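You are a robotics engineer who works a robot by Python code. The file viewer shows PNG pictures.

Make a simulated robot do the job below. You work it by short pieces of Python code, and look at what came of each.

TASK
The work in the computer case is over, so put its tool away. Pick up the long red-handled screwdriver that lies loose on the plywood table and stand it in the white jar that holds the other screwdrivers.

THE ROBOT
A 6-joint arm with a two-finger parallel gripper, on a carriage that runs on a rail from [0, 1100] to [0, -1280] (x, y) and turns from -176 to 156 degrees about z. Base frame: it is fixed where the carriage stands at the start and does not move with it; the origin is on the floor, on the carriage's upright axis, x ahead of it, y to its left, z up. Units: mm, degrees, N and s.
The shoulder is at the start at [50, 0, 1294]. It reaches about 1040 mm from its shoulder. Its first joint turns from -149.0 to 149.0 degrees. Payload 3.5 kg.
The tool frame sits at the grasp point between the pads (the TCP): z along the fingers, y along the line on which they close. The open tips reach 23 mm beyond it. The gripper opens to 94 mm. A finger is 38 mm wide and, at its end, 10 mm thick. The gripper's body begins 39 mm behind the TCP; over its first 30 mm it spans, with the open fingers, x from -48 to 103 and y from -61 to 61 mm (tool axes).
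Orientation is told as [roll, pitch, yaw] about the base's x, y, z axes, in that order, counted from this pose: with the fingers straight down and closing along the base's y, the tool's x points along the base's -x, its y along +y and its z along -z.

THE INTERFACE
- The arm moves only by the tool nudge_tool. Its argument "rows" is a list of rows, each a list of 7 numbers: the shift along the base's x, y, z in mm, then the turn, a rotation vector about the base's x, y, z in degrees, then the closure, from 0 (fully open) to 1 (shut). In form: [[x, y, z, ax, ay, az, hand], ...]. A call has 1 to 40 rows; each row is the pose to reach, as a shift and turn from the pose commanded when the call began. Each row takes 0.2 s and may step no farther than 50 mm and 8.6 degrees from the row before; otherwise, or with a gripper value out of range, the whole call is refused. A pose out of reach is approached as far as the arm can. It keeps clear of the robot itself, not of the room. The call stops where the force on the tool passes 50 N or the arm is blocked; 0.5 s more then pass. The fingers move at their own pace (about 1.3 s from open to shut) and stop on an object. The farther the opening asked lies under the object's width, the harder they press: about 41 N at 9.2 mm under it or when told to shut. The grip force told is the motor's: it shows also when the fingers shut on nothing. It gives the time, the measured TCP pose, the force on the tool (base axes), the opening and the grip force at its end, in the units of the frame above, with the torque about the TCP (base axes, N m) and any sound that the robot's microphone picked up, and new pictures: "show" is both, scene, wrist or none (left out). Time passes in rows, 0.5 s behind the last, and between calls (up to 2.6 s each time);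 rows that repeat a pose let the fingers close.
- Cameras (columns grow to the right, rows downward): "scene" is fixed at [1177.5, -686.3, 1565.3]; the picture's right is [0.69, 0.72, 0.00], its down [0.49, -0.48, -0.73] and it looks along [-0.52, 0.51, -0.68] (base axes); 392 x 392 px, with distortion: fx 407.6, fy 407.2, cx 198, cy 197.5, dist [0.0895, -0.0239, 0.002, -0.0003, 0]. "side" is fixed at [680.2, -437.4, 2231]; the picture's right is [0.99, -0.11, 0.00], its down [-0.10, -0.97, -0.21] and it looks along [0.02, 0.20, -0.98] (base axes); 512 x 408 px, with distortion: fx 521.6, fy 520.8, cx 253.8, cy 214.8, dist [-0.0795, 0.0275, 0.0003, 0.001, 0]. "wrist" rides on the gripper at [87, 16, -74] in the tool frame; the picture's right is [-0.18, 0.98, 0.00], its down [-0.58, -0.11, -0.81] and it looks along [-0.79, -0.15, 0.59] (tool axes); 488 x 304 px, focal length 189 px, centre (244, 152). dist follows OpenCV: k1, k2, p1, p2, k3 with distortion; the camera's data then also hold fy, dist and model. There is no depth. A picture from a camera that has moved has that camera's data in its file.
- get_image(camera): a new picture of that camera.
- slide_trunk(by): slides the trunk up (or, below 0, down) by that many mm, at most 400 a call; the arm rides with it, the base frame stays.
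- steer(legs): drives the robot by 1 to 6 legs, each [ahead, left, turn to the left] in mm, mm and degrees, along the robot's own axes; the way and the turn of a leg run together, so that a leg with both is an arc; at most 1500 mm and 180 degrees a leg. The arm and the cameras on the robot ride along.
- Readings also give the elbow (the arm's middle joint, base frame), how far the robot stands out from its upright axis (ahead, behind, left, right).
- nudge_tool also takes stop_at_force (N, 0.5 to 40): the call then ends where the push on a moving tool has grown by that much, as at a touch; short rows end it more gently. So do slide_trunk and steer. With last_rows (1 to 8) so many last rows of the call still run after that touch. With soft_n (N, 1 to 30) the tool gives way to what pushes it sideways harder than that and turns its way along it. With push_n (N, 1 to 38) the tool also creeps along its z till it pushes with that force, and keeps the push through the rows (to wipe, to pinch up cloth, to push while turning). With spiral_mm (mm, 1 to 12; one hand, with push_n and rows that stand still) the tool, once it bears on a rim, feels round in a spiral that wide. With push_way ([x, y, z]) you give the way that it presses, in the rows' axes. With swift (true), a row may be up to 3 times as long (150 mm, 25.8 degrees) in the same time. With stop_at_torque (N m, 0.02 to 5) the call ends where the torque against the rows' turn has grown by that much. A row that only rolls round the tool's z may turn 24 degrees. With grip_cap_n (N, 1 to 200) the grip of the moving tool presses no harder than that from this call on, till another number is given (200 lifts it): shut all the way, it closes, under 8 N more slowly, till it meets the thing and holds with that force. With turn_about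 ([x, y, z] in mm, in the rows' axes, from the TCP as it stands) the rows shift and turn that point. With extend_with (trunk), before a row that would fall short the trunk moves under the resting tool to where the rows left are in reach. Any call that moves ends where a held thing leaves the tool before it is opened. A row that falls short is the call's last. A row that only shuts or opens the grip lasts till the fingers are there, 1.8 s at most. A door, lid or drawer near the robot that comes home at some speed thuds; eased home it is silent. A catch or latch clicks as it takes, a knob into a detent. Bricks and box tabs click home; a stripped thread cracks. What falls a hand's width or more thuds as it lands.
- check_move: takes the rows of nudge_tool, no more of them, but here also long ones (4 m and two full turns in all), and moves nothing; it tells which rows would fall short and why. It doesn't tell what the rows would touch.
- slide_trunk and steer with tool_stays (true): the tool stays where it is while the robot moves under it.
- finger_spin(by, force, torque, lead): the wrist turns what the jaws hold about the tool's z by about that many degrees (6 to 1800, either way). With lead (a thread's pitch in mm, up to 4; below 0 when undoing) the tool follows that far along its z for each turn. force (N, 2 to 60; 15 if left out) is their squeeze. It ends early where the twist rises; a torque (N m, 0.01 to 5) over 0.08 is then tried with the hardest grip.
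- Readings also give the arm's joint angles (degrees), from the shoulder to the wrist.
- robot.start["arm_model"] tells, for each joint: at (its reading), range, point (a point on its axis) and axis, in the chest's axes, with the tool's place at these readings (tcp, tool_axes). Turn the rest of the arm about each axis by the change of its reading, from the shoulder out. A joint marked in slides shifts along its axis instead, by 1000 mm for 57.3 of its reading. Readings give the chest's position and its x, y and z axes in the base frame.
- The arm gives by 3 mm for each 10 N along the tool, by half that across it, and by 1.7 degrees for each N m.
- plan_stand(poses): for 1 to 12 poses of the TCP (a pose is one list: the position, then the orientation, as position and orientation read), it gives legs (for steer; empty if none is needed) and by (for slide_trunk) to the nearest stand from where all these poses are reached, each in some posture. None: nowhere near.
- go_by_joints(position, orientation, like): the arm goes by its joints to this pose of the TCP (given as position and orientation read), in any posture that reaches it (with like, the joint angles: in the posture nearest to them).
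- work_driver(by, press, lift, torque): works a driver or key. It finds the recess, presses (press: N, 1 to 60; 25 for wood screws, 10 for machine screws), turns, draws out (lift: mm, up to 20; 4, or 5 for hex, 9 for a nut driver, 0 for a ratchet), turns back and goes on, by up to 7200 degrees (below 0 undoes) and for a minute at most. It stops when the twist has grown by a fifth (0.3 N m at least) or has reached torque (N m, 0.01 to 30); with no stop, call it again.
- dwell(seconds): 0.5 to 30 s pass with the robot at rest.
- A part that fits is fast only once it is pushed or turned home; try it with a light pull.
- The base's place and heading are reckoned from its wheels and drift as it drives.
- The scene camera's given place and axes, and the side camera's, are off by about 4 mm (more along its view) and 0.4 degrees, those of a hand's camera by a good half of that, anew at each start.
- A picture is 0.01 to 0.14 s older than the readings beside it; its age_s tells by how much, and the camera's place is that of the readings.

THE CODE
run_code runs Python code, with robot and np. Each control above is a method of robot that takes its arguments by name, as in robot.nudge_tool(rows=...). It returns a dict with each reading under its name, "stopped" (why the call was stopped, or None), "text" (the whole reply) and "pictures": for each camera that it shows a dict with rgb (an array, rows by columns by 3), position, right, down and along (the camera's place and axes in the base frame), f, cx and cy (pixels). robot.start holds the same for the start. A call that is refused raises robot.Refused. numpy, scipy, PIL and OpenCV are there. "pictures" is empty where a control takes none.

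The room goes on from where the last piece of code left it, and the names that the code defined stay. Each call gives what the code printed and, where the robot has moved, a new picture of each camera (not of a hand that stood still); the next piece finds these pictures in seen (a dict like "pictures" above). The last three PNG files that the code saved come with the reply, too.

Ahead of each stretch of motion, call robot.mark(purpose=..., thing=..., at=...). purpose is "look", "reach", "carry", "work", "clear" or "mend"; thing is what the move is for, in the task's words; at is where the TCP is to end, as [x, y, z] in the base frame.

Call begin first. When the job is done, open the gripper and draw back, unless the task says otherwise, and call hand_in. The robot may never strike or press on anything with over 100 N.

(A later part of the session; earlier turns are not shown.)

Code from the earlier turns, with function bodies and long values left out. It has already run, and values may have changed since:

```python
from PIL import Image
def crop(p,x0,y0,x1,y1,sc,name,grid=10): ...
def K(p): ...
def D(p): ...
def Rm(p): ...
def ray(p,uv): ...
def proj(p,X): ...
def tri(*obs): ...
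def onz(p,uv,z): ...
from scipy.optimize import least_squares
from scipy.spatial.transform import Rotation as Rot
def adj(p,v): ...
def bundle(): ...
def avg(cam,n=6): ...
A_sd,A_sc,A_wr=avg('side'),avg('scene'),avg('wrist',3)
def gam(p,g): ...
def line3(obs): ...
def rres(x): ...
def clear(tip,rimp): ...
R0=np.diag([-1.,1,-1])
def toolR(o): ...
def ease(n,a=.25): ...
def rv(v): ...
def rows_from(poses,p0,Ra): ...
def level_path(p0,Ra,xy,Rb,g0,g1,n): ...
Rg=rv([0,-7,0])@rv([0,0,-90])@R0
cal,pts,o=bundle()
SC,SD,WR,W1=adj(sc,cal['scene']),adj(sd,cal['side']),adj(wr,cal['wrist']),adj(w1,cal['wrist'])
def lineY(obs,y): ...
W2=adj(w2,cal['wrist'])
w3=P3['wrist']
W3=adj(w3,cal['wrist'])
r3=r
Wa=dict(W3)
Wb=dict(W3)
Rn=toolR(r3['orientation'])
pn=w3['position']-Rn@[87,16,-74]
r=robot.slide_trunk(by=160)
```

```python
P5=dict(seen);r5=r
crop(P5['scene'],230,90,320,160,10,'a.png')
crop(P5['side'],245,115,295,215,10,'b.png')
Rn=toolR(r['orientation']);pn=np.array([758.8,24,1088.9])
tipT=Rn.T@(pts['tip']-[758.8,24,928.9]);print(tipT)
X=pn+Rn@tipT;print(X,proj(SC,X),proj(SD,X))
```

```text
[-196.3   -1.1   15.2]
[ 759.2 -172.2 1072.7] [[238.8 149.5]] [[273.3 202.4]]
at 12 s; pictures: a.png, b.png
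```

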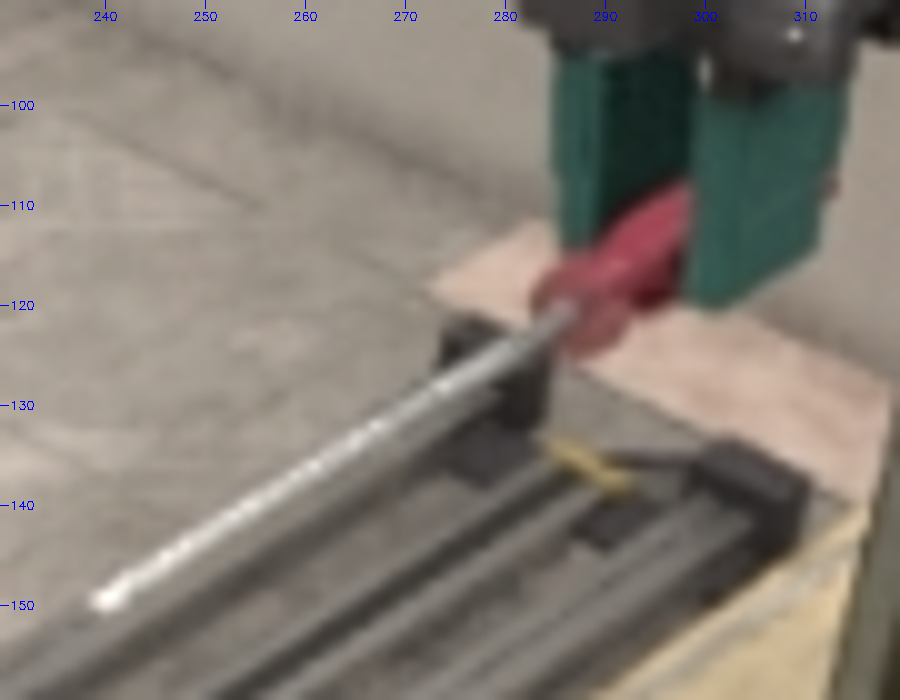

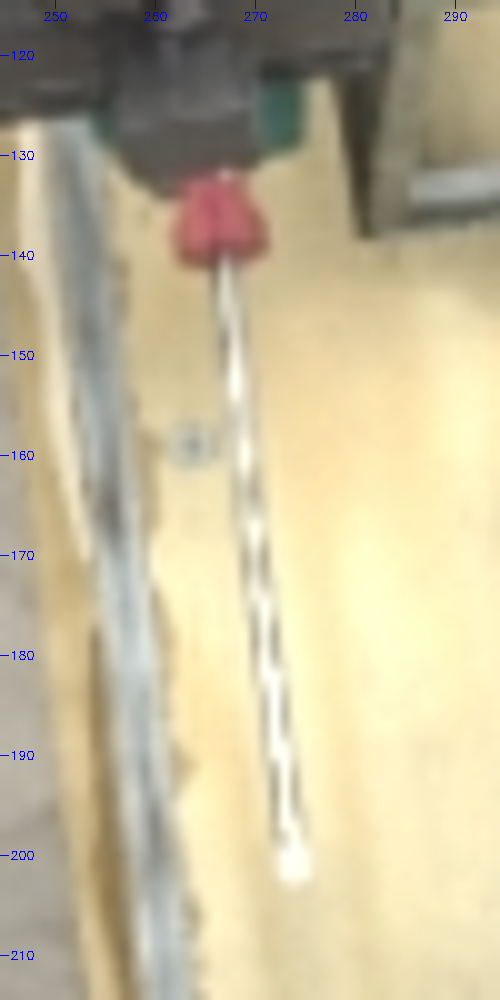

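```python
Xt,e=tri((SC,(239,150)),(SD,(274,202.6)));tipT=Rn.T@(Xt-pn);Xn,e2=tri((SC,(286,121.2)),(SD,(266.7,140.8)));neckT=Rn.T@(Xn-pn);print(tipT,e,neckT,e2)
tipT=np.array([-196.3,0.3,15.5])
def fk(q,wz):
    j1,rad,j5,j6,j7=q;A=rv([0,0,-j1])
    R=A@rv([j5,0,0])@rv([0,-(j6+90),0])@rv([0,0,-j7])@R0
    w=np.array([50,0,wz])+A@[rad,0,0];return w+172*R[:,2],R
def ik(tipxy,R,q0,wz,T=tipT):
    def f(q):
        p,Rq=fk(q,wz);return np.r_[(p+Rq@T)[:2]-tipxy,3*np.degrees(Rot.from_matrix(Rq@R.T).as_rotvec())]
    return least_squares(f,q0).x
pc=np.array([758.5,24,1088.9]);wz=(pc-172*Rg[:,2])[2]
qa=ik(pc[:2],Rg,[-2,688,0,-83,92],wz,np.zeros(3))
Rv=np.array([[0,0,1.],[0,-1,0],[1,0,0]]).T
Rf=rv([0,-2,0])@Rv
qb=ik(np.array([881,-496.5]),Rf,[38,808,90,-38,90],wz);print(qa,qb,wz,Rf)
n=24;s=ease(n,.35);s2=np.r_[ease(18,.3),np.ones(n-18)]
path=[]
hand=np.array([[x,y,z] for x in(-19,19) for y in(-26,26) for z in(23,-20)]+[[x,y,-39] for x in(-27,27) for y in(-49,49)]+[[45,0,27]])
for a,b in zip(s,s2):
    q=qa+(qb-qa)*np.array([a,a,b,a,a]);p,R=fk(q,wz);path.append((p,R,1))
    H=p+hand@R.T;d=np.linalg.norm(np.maximum(0,np.c_[808-H[:,0],40-H[:,1],H[:,2]-1073]),axis=1).min()
    print(p,'tip',p+R@tipT,'case',round(d))
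rows=rows_from(path,pc,Rg)
print(max(np.linalg.norm(a[0]-b[0]) for a,b in zip(path,path[1:])),max(np.degrees(Rot.from_matrix(a[1]@b[1].T).magnitude()) for a,b in zip(path,path[1:])))
print(robot.check_move(rows=rows)['text'])
```

```text
[-197.     0.3   15.4] [0.2, 0.2] [-46.8   0.5  17.3] [0.2, 0.2]
[ -2.  688.   -0.2 -83.   92. ] [ 37.9 807.3  93.3 -38.   87.4] 1259.6179380823075 [[-0.  0.  1.]
 [ 0. -1.  0.]
 [ 1.  0.  0.]]
[ 759.9   24.3 1089. ] tip [ 761.5 -171.7 1070.2] case 19
[ 763.9   25.  1089.6] tip [ 763.8 -169.8 1061.1] case 15
[ 770.7   25.4 1091.4] tip [ 767.8 -166.6 1048. ] case 8
[ 780.1   24.3 1095.4] tip [ 773.7 -162.4 1033.2] case 9
[ 791.9   20.1 1101.9] tip [ 781.6 -158.3 1019.4] case 20
[ 805.5   11.4 1111. ] tip [ 791.6 -156.1 1008.5] case 28
[ 820.3   -2.2 1122.3] tip [ 803.2 -156.6 1001.2] case 36
[ 835.3  -20.3 1135.5] tip [ 816.1 -159.5  997.5] case 57
[ 849.7  -42.1 1150.2] tip [ 829.8 -164.5  997.2] case 81
[ 862.9  -67.2 1166.1] tip [ 843.9 -171.5 1000.2] case 108
[ 874.6  -95.6 1182.9] tip [ 858.1 -180.9 1006.2] case 138
[ 884.3 -127.3 1200.2] tip [ 872.2 -192.9 1014.9] case 172
[ 891.9 -162.1 1217.5] tip [ 885.6 -208.  1026.2] case 210
[ 896.8 -200.  1234.1] tip [ 897.8 -227.  1039. ] case 250
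[ 898.9 -240.5 1248.2] tip [ 907.5 -251.5 1051.8] case 292
[ 898.2 -282.8 1258.6] tip [ 913.7 -282.3 1062.3] case 334
[ 895.  -325.3 1264.8] tip [ 915.3 -318.7 1069.1] case 369
[ 889.7 -365.9 1266.6] tip [ 912.1 -358.9 1071.1] case 403
[ 883.2 -403.  1266.3] tip [ 905.8 -398.  1070.8] case 434
[ 876.  -435.2 1266.1] tip [ 898.6 -432.1 1070.5] case 461
[ 869.2 -461.4 1265.9] tip [ 891.7 -459.8 1070.3] case 484
[ 863.5 -480.7 1265.7] tip [ 886.  -480.1 1070.1] case 501
[ 859.9 -492.4 1265.7] tip [ 882.3 -492.5 1070. ] case 511
[ 858.7 -496.2 1265.6] tip [ 881.  -496.5 1070. ] case 514
43.5931550737476 7.991618618118165
every row is in reach
at 12 s; pictures: scene, wrist, side
```

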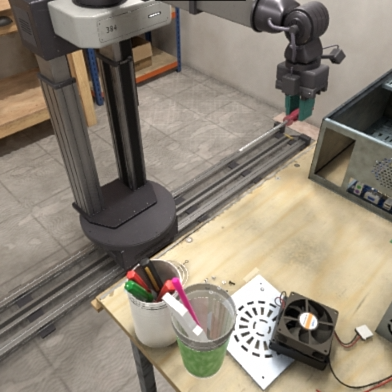

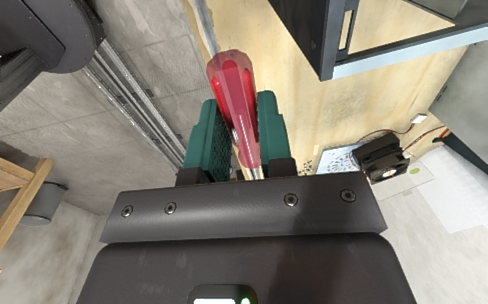

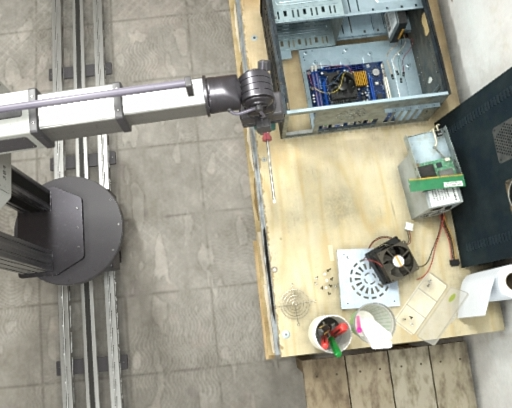

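```python
Rf=rv([0,-2.7,0])@Rv
qb=ik(np.array([881.5,-496.5]),Rf,[38,808,90,-38,90],wz)
n=25;s=ease(n,.35);s2=np.r_[0,ease(18,.3),np.ones(n-19)];s3=np.r_[0,0,0,ease(n-3,.4)]
path=[];dm=1e9;dp=1e9
for a,b,c in zip(s,s2,s3):
    q=qa+(qb-qa)*np.array([a,c,b,c,a]);p,R=fk(q,wz);path.append((p,R,1))
    H=p+hand@R.T;d=np.linalg.norm(np.maximum(0,np.c_[808-H[:,0],40-H[:,1],H[:,2]-1073]),axis=1).min();dm=min(dm,d)
    t=p+R@tipT;dp=min(dp,np.linalg.norm(t[:2]-[910,-470]));print(t,round(d))
rows=rows_from(path,pc,Rg)
c=robot.check_move(rows=rows)['text'];print(c,dm,dp)
if 'every row' in c and dm>15 and dp>25:
    robot.mark(purpose='carry',thing='long red-handled screwdriver, to the white jar',at=[float(v) for v in path[-1][0]])
    r=robot.nudge_tool(rows=rows);print(r['text'])
```

```text
[ 760.2 -174.8 1073.6] 21
[ 758.6 -178.7 1070.1] 21
[ 755.9 -180.6 1060.7] 21
[ 754.2 -180.2 1047.1] 19
[ 755.3 -177.6 1031.8] 17
[ 759.5 -173.9 1017.4] 22
[ 767.  -170.9 1006. ] 35
[ 777.6 -169.8  998.3] 48
[ 790.8 -170.4  994.6] 63
[ 806.1 -173.1  994.6] 88
[ 822.7 -178.3  998.1] 115
[ 839.7 -186.4 1004.9] 144
[ 856.4 -197.5 1014.6] 178
[ 872.4 -212.  1026.8] 215
[ 886.9 -230.7 1040.6] 255
[ 898.7 -255.3 1054. ] 297
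[ 906.6 -286.1 1065.1] 339
[ 909.8 -322.3 1072. ] 375
[ 907.9 -361.9 1074. ] 407
[ 902.8 -400.4 1073.5] 437
[ 896.8 -433.7 1073.2] 464
[ 890.9 -460.8 1072.8] 486
[ 885.9 -480.6 1072.6] 502
[ 882.6 -492.6 1072.4] 511
[ 881.5 -496.5 1072.4] 515
every row is in reach 17.042476300318324 21.24152417157262
at 12 s; pictures: scene, wrist, side
```

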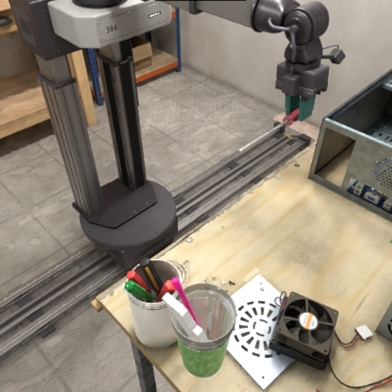

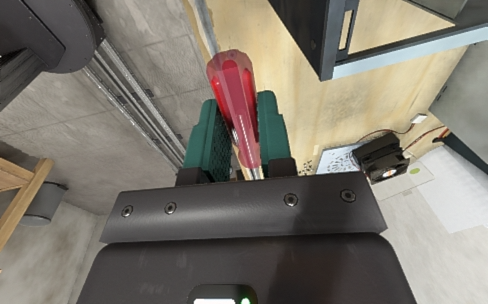

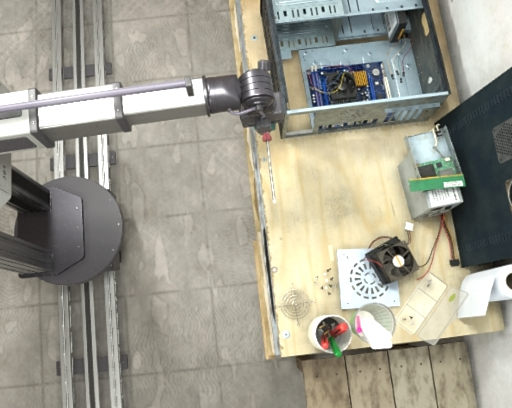

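```python
path=[];dm=1e9;dp=1e9
for a,b,c in zip(s,s2,s3):
    q=qa+(qb-qa)*np.array([a,c,b,c,a]);q[1]-=38*np.sin(np.pi*a);p,R=fk(q,wz);path.append((p,R,1))
    H=p+hand@R.T;d=np.linalg.norm(np.maximum(0,np.c_[808-H[:,0],40-H[:,1],H[:,2]-1073]),axis=1).min();dm=min(dm,d)
    t=p+R@tipT;dp=min(dp,np.linalg.norm(t[:2]-[910,-470]))
rows=rows_from(path,pc,Rg)
c=robot.check_move(rows=rows)['text'];print(c,dm,dp)
if 'every row' in c and dm>15 and dp>25:
    robot.mark(purpose='carry',thing='long red-handled screwdriver, to the white jar',at=[float(v) for v in path[-1][0]])
    r=robot.nudge_tool(rows=rows);print(r['text']);print(path[-1][0])
```

```text
every row is in reach 21.360289364896857 26.106694730557017
t: 17.7
position: [856.8, -496.5, 1266.7]
orientation: [176.1, 87.0, -4.0]
ft_force: [-0.2, 0.0, -0.3]
torque: [0.01, 0.01, 0.0]
gripper_width: 22.6
grasp_force: 31.1
joint angles: [37.9, 0.0, 11.6, 11.6, 94.9, -38.0, 85.9]
elbow: [605.4, -434.1, 1259.3]
joints allow a turn about the tool's z of: [80.0, -250.0]
trunk travel left (down, up): [-784.0, 186.0]
robot x, y, heading: [-0.9, 1.3, 0.0]
stands out: [882.0, 219.0, 1310.0, 1490.0]
chest position: [0.0, -0.9, 1258.7]
chest axes: [[1.0, 0.0, -0.0001], [0.0, 1.0, 0.0], [0.0001, 0.0, 1.0]]
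[ 856.8 -496.2 1267.7]
at 18 s; pictures: scene, wrist, side
```

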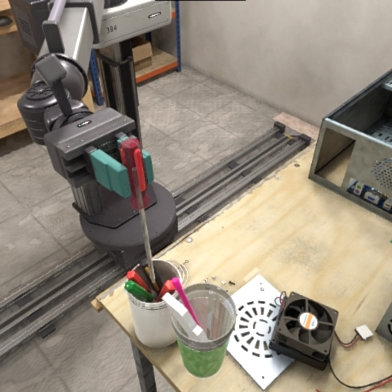

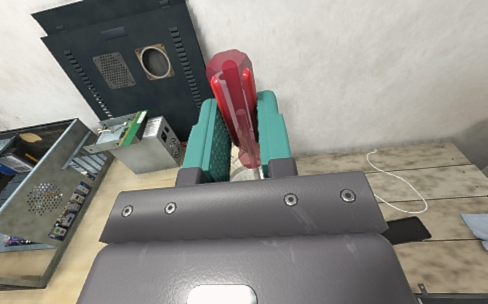

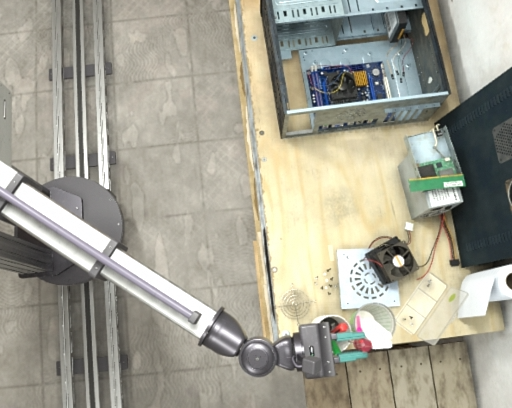

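```python
P6=dict(seen);r6=r
Rn=toolR(r['orientation']);pn=np.array(r['position'])
for n_,t in(('tip',tipT),('neck',neckT),('butt',[42,.5,18.3])):
    X=pn+Rn@t;print(n_,X,proj(SC,X),proj(SD,X))
B_sc,B_sd=avg('scene',4),avg('side',4)
crop(B_sc,100,125,200,320,6,'a.png')
crop(gam(B_sc,.7),118,250,188,315,15,'b.png',5)
crop(B_sd,305,305,385,375,14,'c.png',5)
```

```text
tip [ 882.5 -497.5 1071.5] [[150.9 282.8]] [[346.9 341.5]]
neck [ 876.6 -497.2 1220.9] [[137.9 206. ]] [[357.9 344.2]]
butt [ 872.9 -496.9 1309.6] [[127.  143.7]] [[366.  346.2]]
at 18 s; pictures: a.png, b.png, c.png
```

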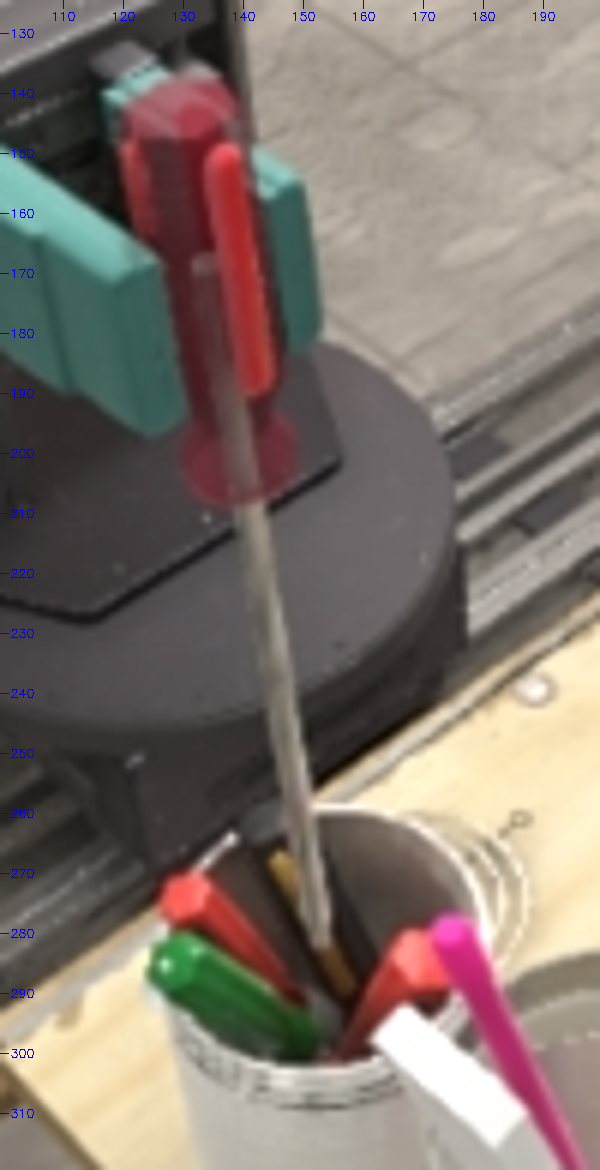

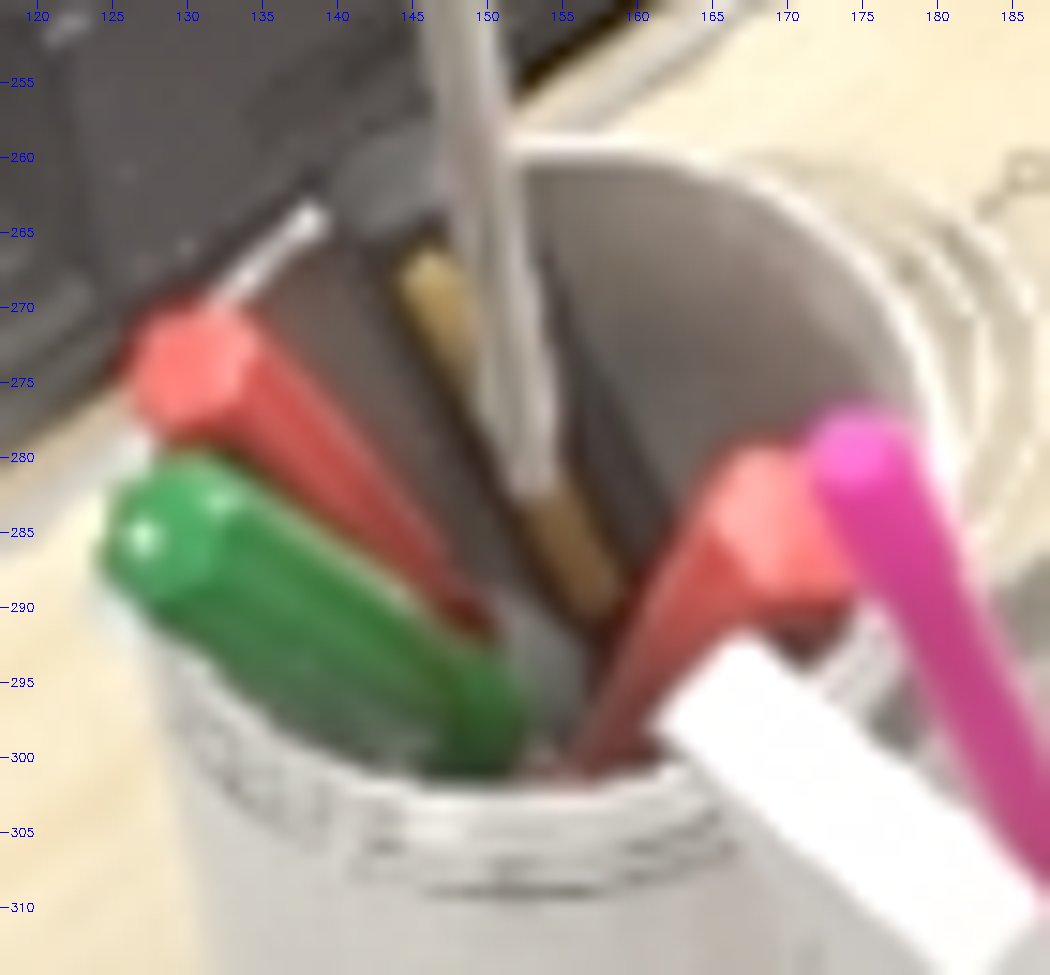

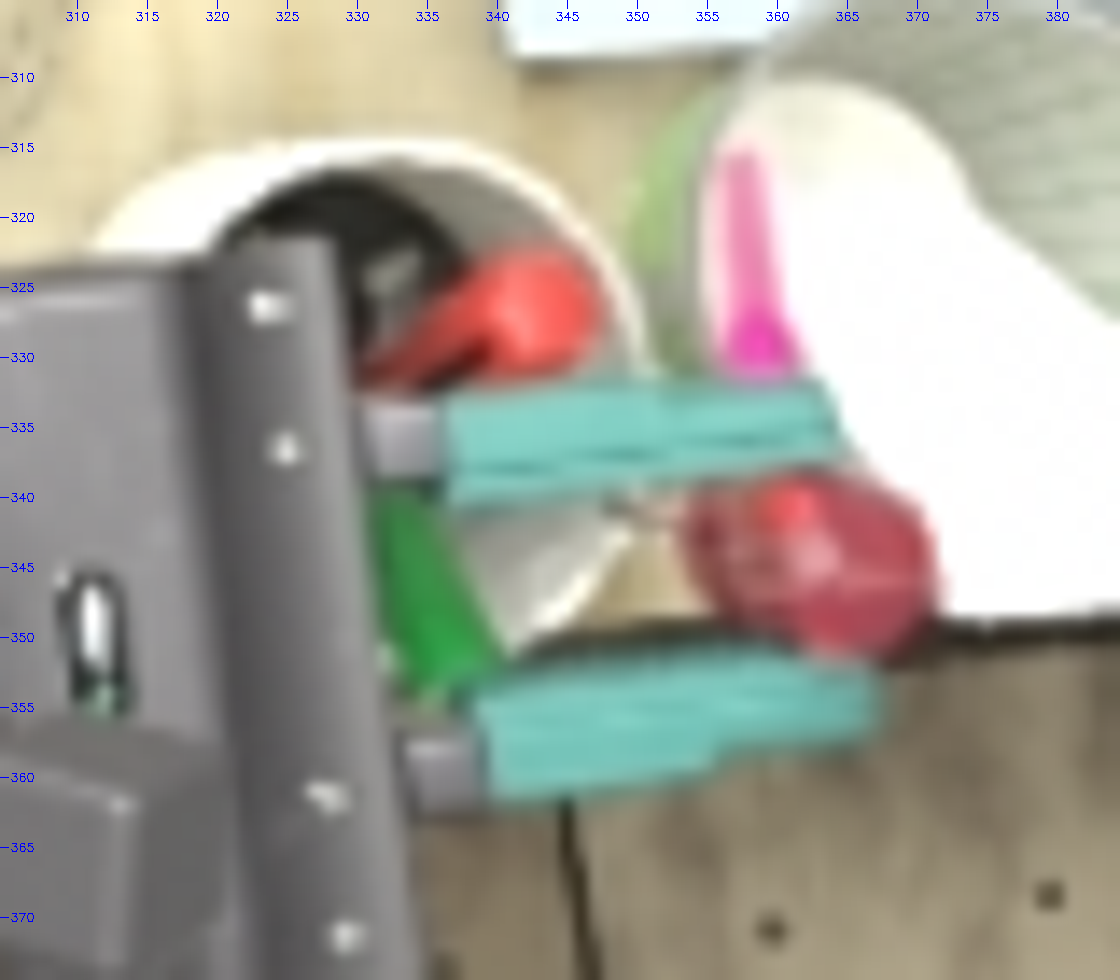

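```python
Xt,e=tri((SC,(153.2,282.5)),(SD,(347.5,340.5)));print(Xt,e,clear(Xt[:2]+[.6,-.8],Xt[:2]+[.6,-.8]),clear(Xt[:2]+[.6,-.8],Xt[:2]+[-4.4,-.8]))
robot.mark(purpose='carry',thing='long red-handled screwdriver, into the white jar',at=[856.8,-496.3,1106])
r=robot.slide_trunk(by=-161,stop_at_force=3);print(r['text'])
```

```text
[ 884.4 -495.3 1071.5] [0.4, 0.4] 6.538169297457279 5.714964721771024
t: 28.2
position: [859.3, -496.4, 1107.2]
orientation: [176.5, 87.2, -3.7]
ft_force: [1.1, 0.4, -1.0]
torque: [-0.02, 0.04, -0.02]
gripper_width: 22.6
grasp_force: 31.3
joint angles: [37.9, 0.0, 11.7, 11.7, 94.5, -38.0, 86.3]
elbow: [606.4, -434.3, 1100.7]
trunk travel left (down, up): [-623.0, 347.0]
robot x, y, heading: [-0.9, 1.3, 0.0]
stands out: [882.0, 219.0, 1310.0, 1490.0]
chest position: [0.7, 0.0, 1098.5]
chest axes: [[1.0, 0.0, -0.0001], [0.0, 1.0, 0.0], [0.0001, 0.0, 1.0]]
at 28 s; pictures: scene, wrist, side
```

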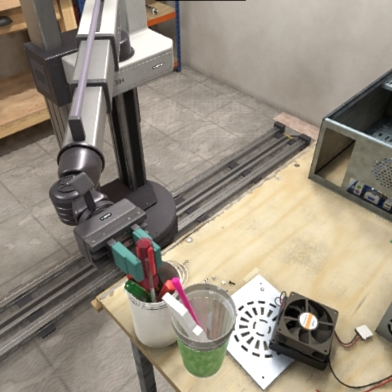

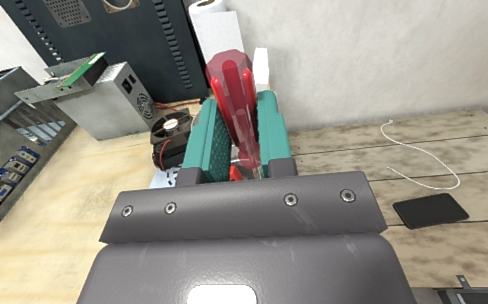

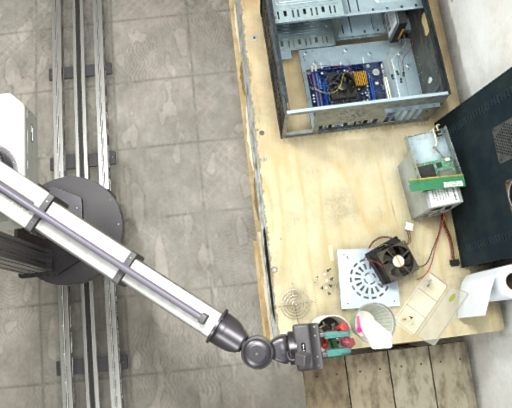

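```python
P7=dict(seen)
robot.mark(purpose='carry',thing='long red-handled screwdriver, onto the floor of the white jar',at=[858,-496.3,1099.5])
r=robot.slide_trunk(by=-7,stop_at_force=2.5);print(r['text'])
C_sc,C_sd=avg('scene',3),avg('side',3)
crop(gam(C_sc,.7),90,205,215,355,7,'a.png')
crop(C_sd,295,300,385,375,12,'c.png',5)
```

```text
t: 29.4
position: [859.3, -494.9, 1098.3]
orientation: [176.2, 87.0, -3.9]
ft_force: [-0.1, -1.2, -0.1]
torque: [-0.02, -0.02, 0.0]
gripper_width: 22.6
grasp_force: 31.5
joint angles: [37.9, 0.0, 11.7, 11.7, 94.7, -38.0, 86.1]
elbow: [603.9, -434.0, 1087.4]
trunk travel left (down, up): [-616.0, 354.0]
robot x, y, heading: [-0.9, 1.3, 0.0]
stands out: [882.0, 219.0, 1310.0, 1490.0]
chest position: [0.2, 1.1, 1090.0]
chest axes: [[1.0, 0.0, -0.0002], [0.0, 1.0, 0.0001], [0.0002, -0.0001, 1.0]]
at 29 s; pictures: scene, wrist, side, a.png, c.png
```

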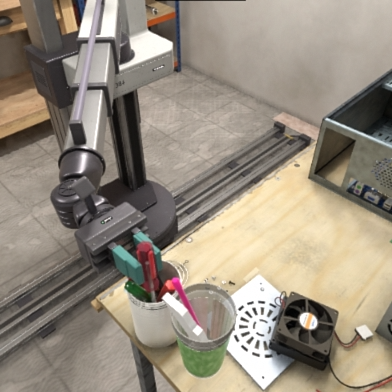

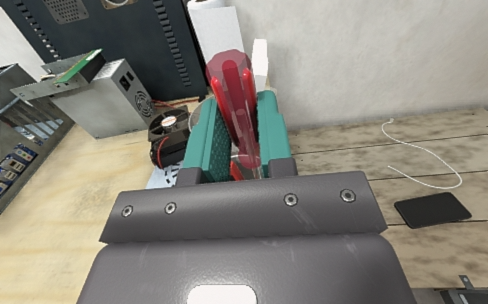

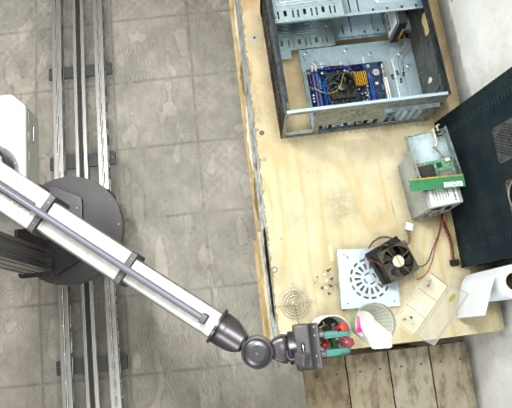

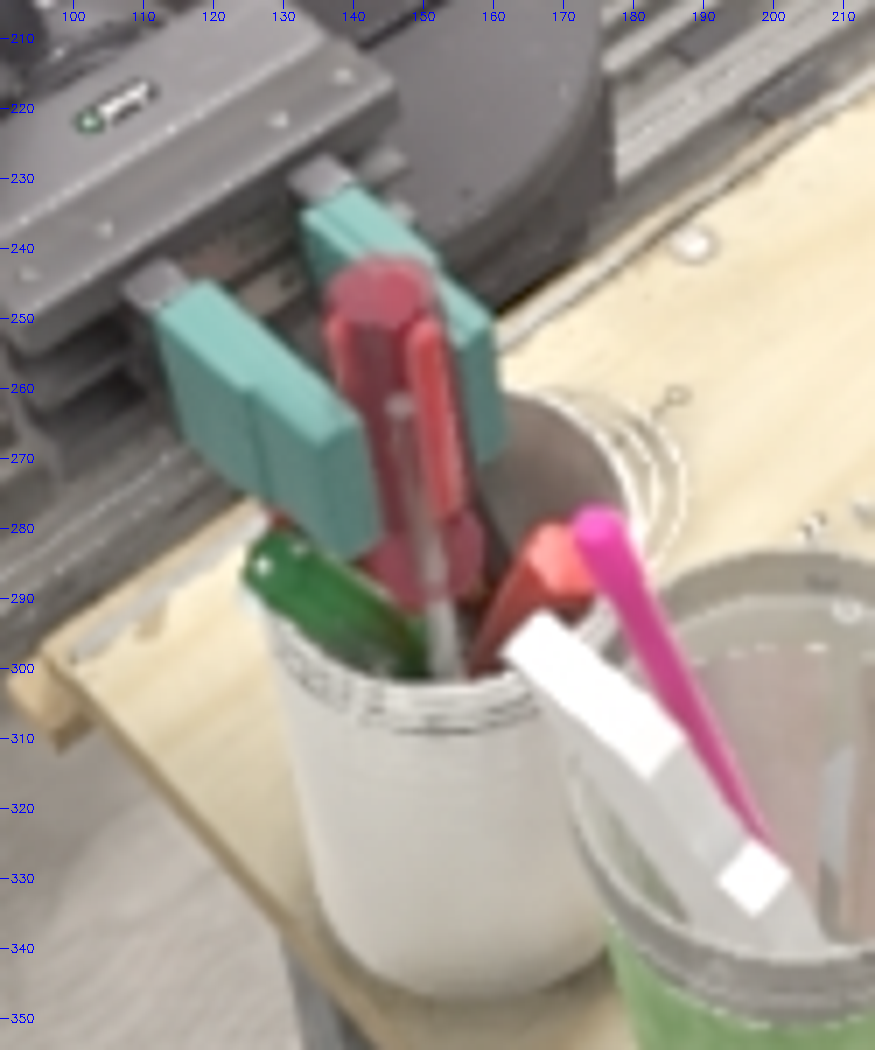

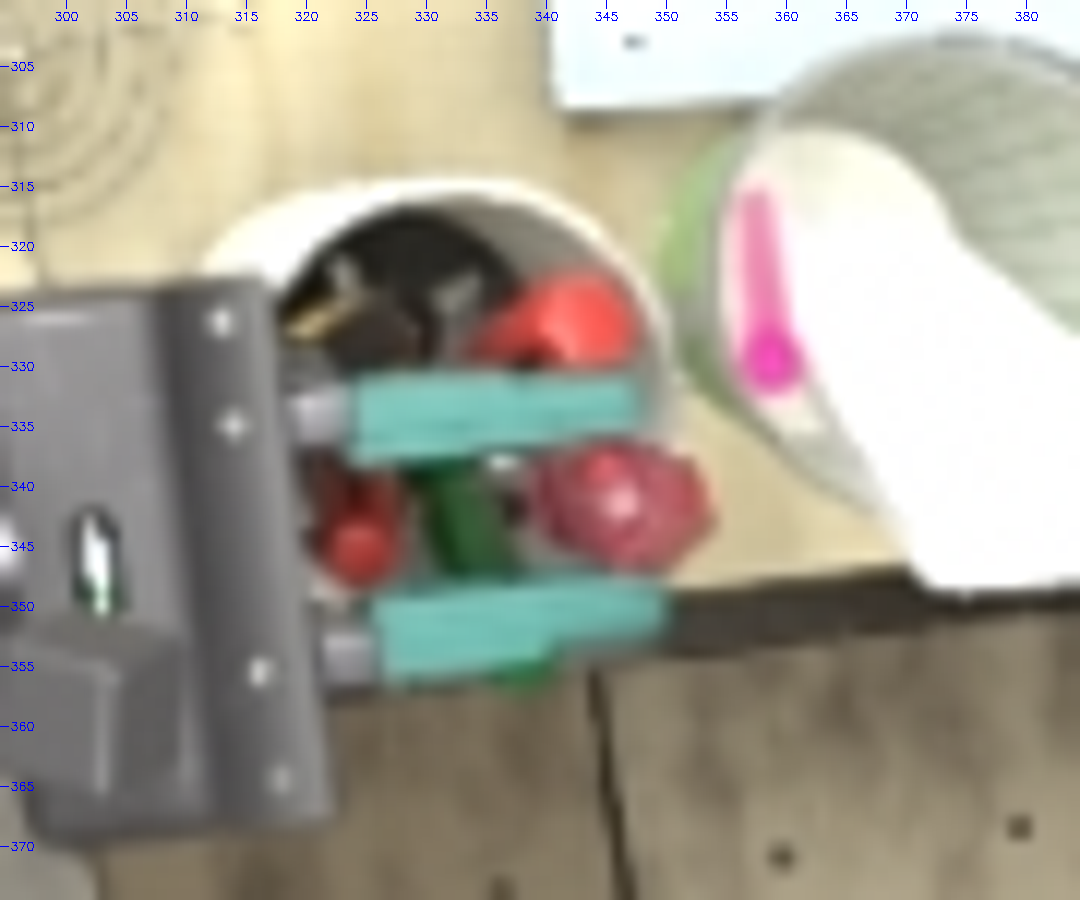

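```python
robot.mark(purpose='clear',thing='long red-handled screwdriver in the white jar',at=[740,-496,1099])
r=robot.nudge_tool(rows=[[0,0,0,0,0,0,.45]]);print(r['text'])
C_sc,C_sd=avg('scene',3),avg('side',3)
crop(gam(C_sc,.7),90,205,215,355,7,'a.png')
crop(C_sd,295,300,385,375,12,'c.png',5)
```

```text
t: 30.3
position: [859.2, -494.9, 1098.6]
orientation: [176.2, 87.2, -3.9]
ft_force: [-0.6, -0.1, -0.5]
mean force: [-0.13, 0.06, -0.46]
torque: [-0.01, -0.01, 0.01]
gripper_width: 51.4
grasp_force: 0.0
joint angles: [37.9, 0.0, 11.7, 11.7, 94.6, -38.0, 86.2]
elbow: [608.9, -434.8, 1089.4]
joints allow a turn about the tool's z of: [80.0, -260.0]
trunk travel left (down, up): [-616.0, 354.0]
robot x, y, heading: [-0.9, 1.3, 0.0]
stands out: [882.0, 218.0, 1310.0, 1490.0]
chest position: [-0.0, 1.2, 1090.1]
chest axes: [[1.0, 0.0, 0.0], [0.0, 1.0, 0.0], [0.0, 0.0, 1.0]]
at 31 s; pictures: scene, wrist, side, a.png, c.png
```

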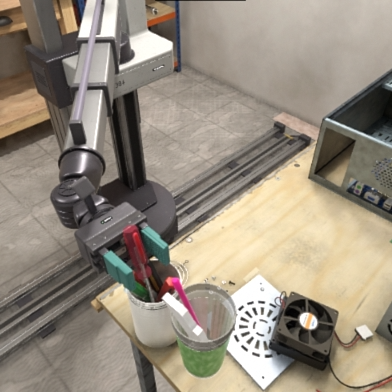

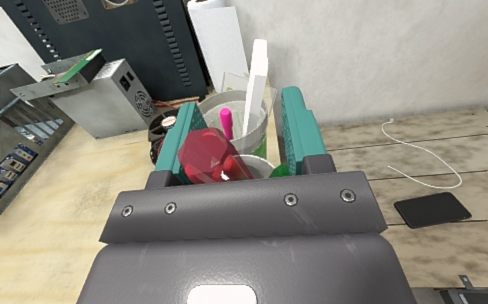

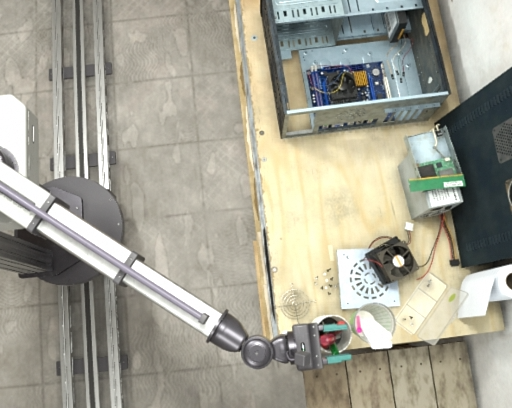

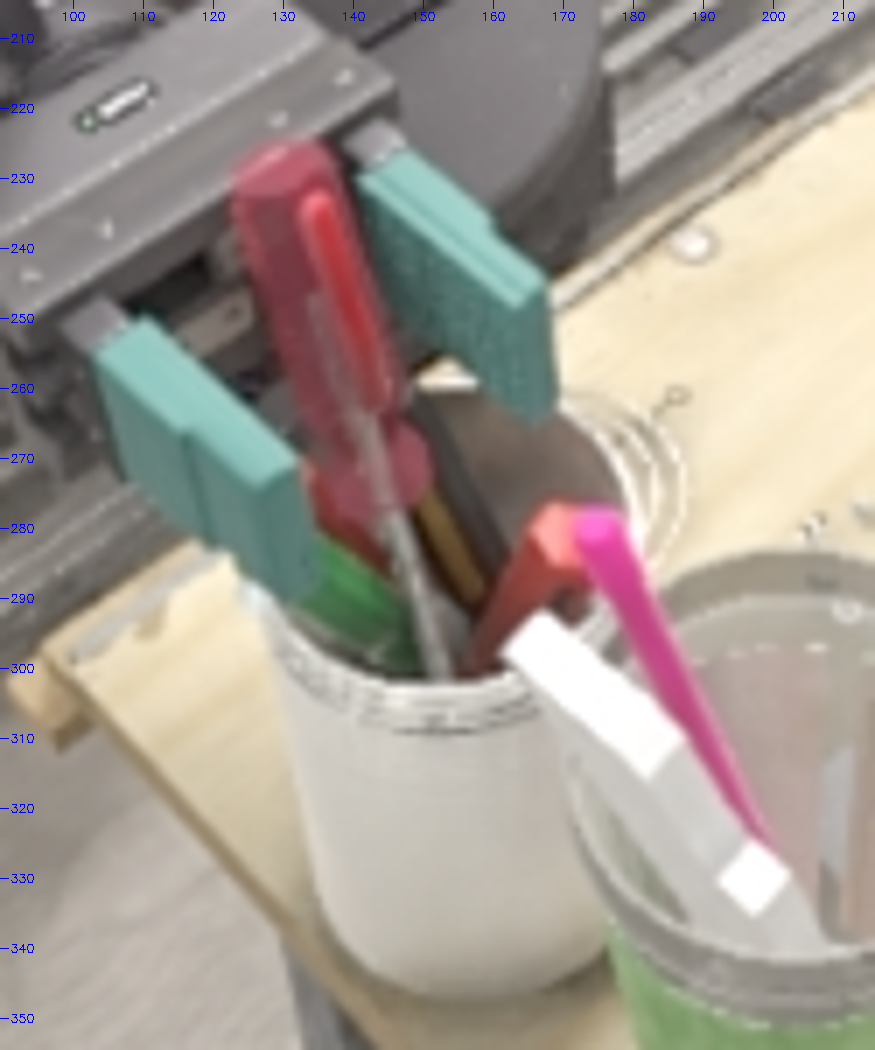

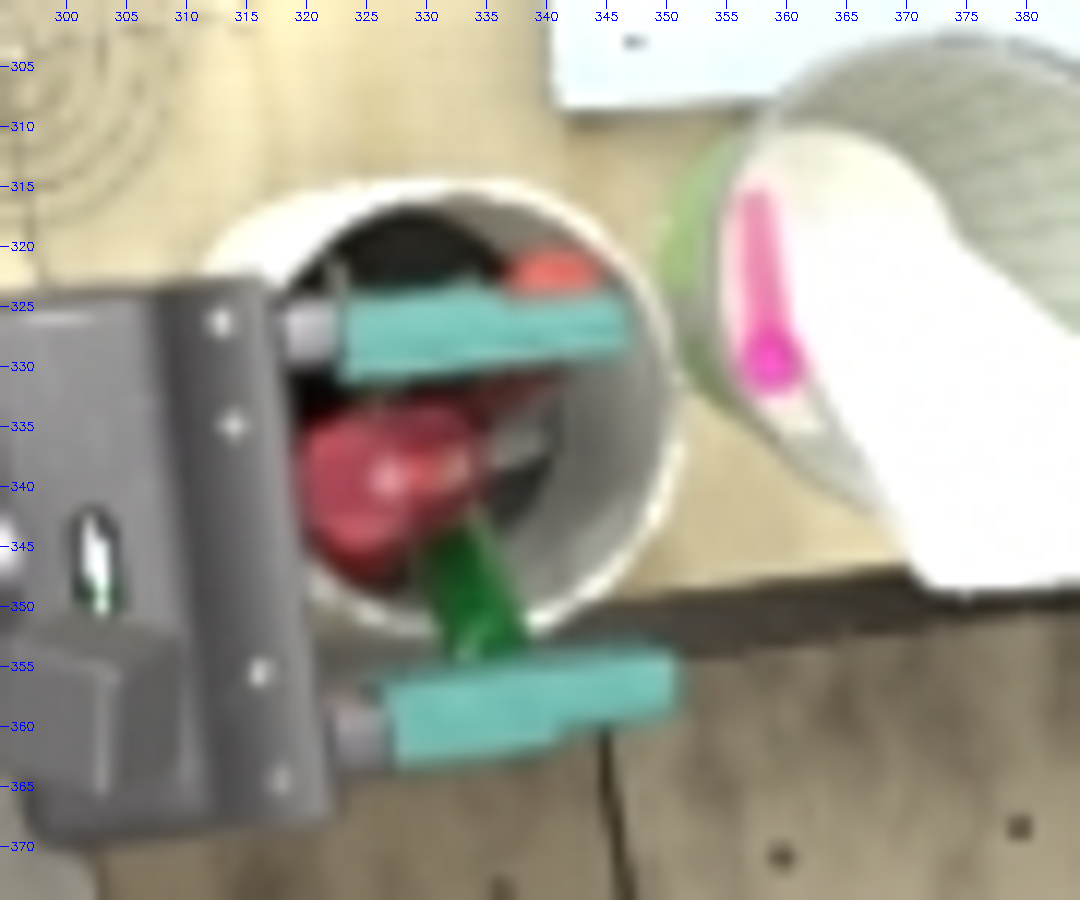

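```python
steps=[1.5,3,4,4.5,5,5,5,5,5,5.5,6,7,9,13,18,22,22,17,9,3.5]
dd=np.cumsum(steps)
rows=[[-float(d),float(.17*d),0,0,0,0,float(max(0,.45-.06*(i+1)))] for i,d in enumerate(dd)]
c=robot.check_move(rows=rows)['text'];print(c)
if 'every row' in c:
    robot.mark(purpose='clear',thing='long red-handled screwdriver in the white jar',at=[858-float(dd[-1]),-496+.17*float(dd[-1]),1099])
    r=robot.nudge_tool(rows=rows);print(r['text'])
    C_sc,C_sd=avg('scene',4),avg('side',4)
    crop(gam(C_sc,.7),90,195,245,385,6,'a.png')
    crop(gam(C_sd,.8),280,300,385,375,11,'c.png',5)
```

```text
every row is in reach
t: 34.8
position: [689.5, -466.8, 1099.7]
orientation: [176.1, 87.0, -4.0]
ft_force: [-0.5, 1.4, -0.9]
torque: [0.0, 0.01, 0.01]
gripper_width: 93.9
grasp_force: 0.1
joint angles: [45.0, 0.0, 7.5, 7.5, 94.0, -44.9, 86.9]
elbow: [447.6, -396.6, 1090.7]
joints allow a turn about the tool's z of: [80.0, -260.0]
trunk travel left (down, up): [-616.0, 354.0]
robot x, y, heading: [-0.9, 1.3, 0.0]
stands out: [713.0, 219.0, 1310.0, 1490.0]
chest position: [-0.0, 1.2, 1090.1]
chest axes: [[1.0, 0.0, 0.0], [0.0, 1.0, 0.0], [0.0, 0.0, 1.0]]
at 35 s; pictures: scene, wrist, side, a.png, c.png
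```

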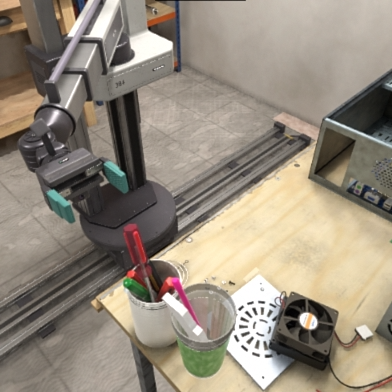

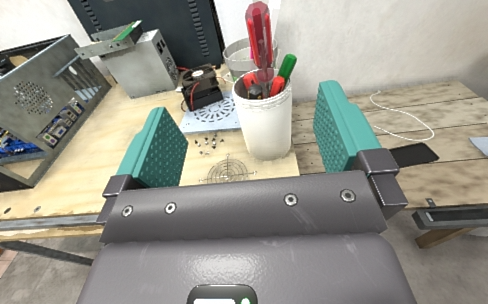

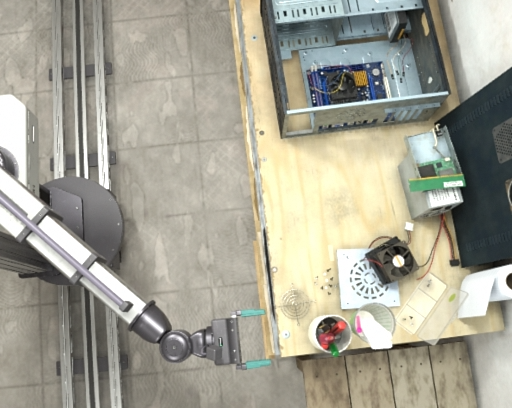

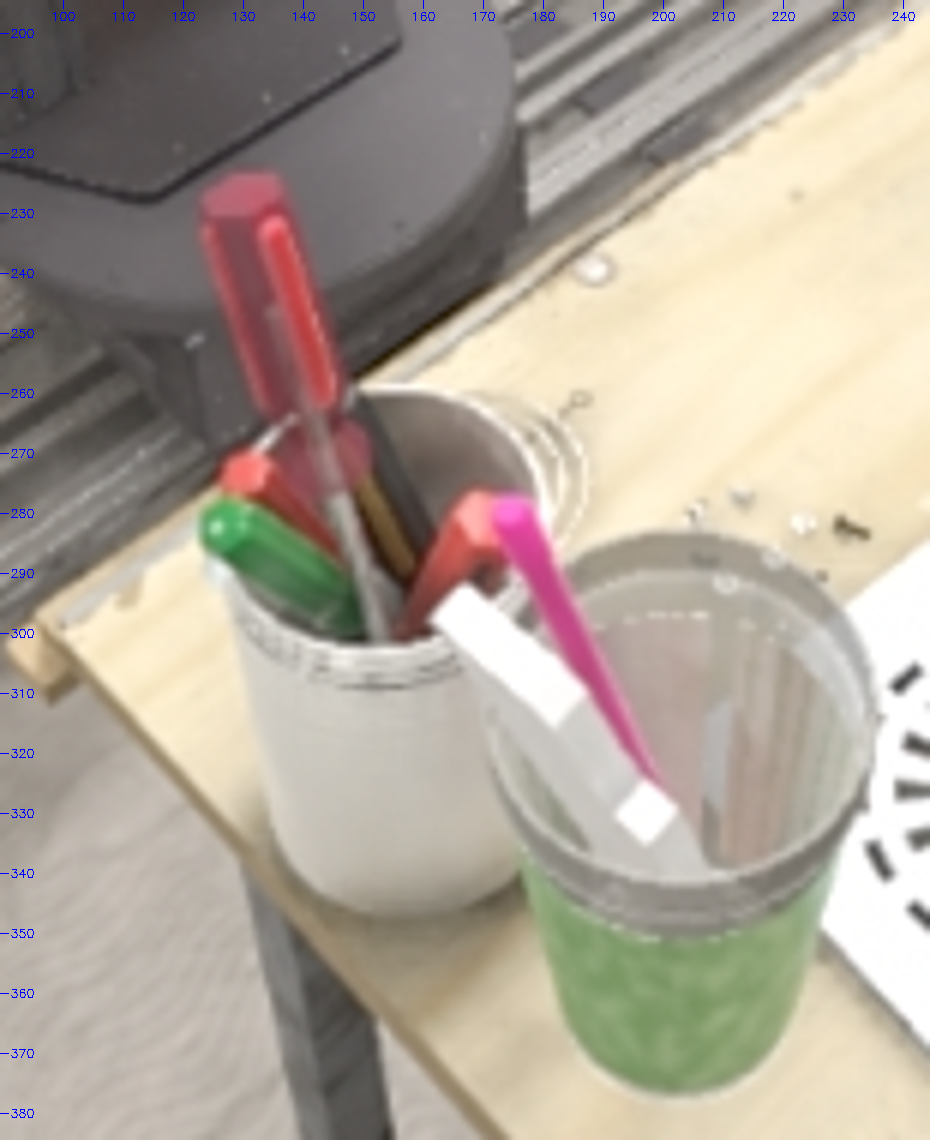

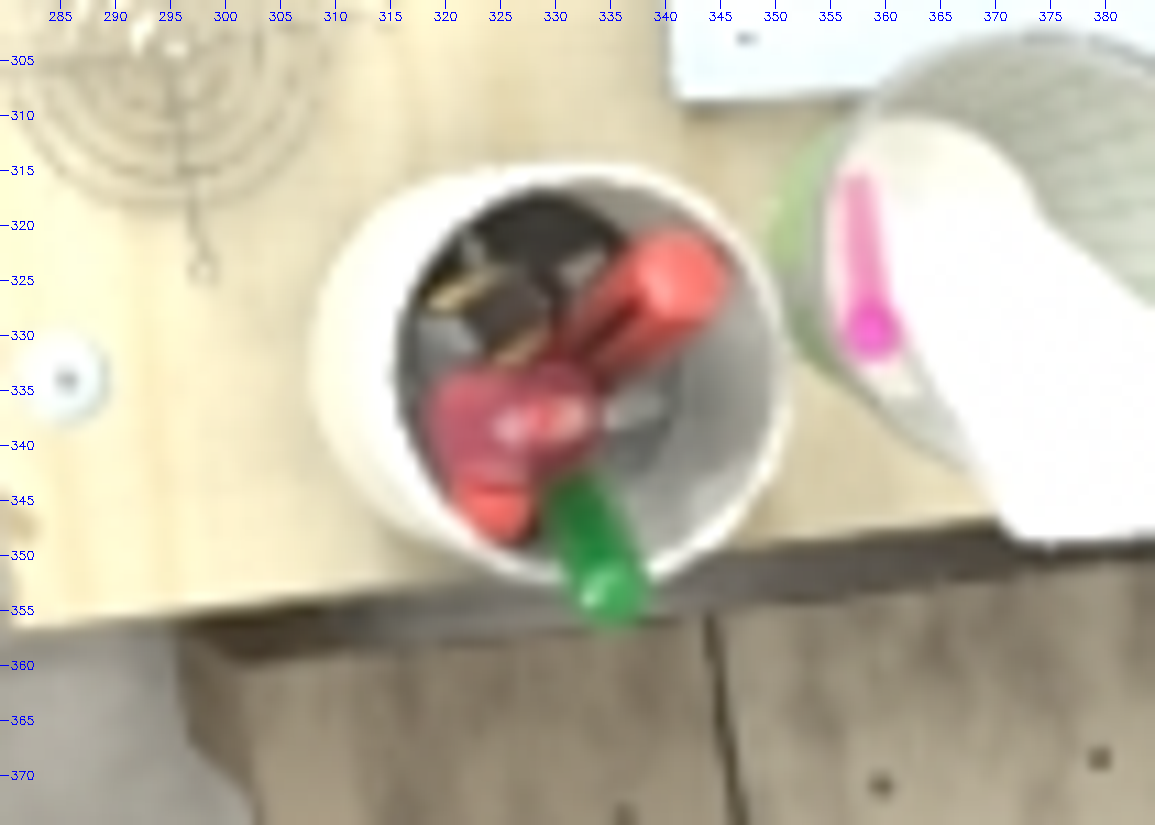

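```python
b,e=tri((SC,(129.7,227.5)),(SD,(323.5,339)));t=onz(SD,(339.7,336.5),904);d=b-t
print(b,e,t,'length',np.linalg.norm(d),'lean',np.degrees(np.arccos(d[2]/np.linalg.norm(d))))
print('green',tri((SC,(127,282.5)),(SD,(335,353.5)))[0]-pts['green'],'red2',tri((SC,(170.3,281)),(SD,(341.3,324.5)))[0]-pts['red2'])
E=avg('side',4);df=np.abs(E['rgb'].astype(int)-A_sd['rgb'].astype(int)).max(2)
Image.fromarray(np.clip(df*4,0,255).astype(np.uint8)).resize((1024,816)).save('a.png')
crop(avg('wrist',2),200,0,330,175,6,'b.png',0)
```

```text
[ 824.9 -483.6 1132. ] [0.4, 0.4] [ 895.5 -492.2  904. ] length 238.79926797046699 lean 17.326316894379787
green [-6.1  1.4 -0.2] red2 [-3.5  4.3 -0. ]
at 35 s; pictures: a.png, b.png
```

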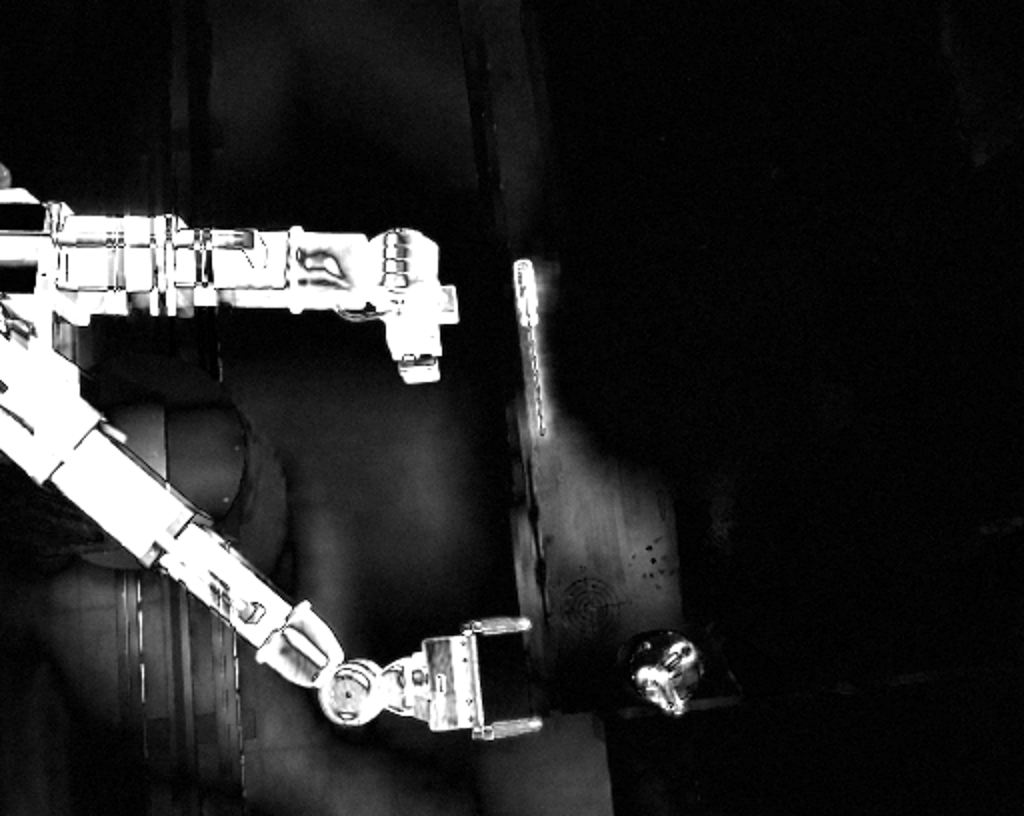

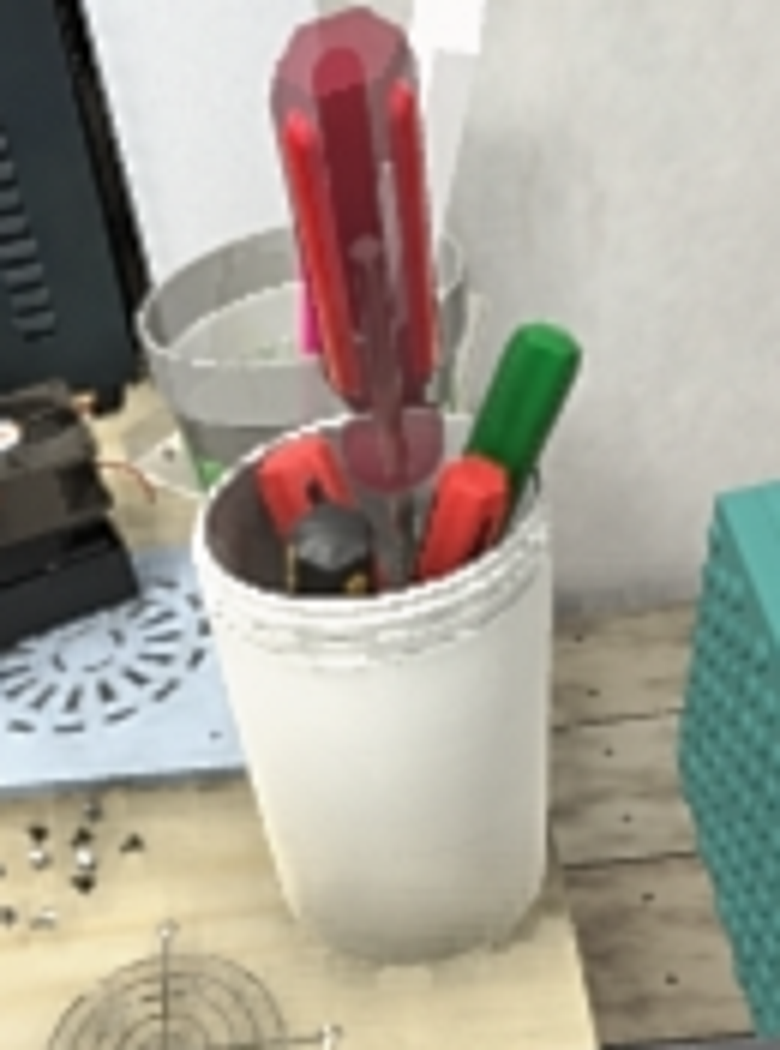

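Request:
hand_in()

```text
Handed in.
```

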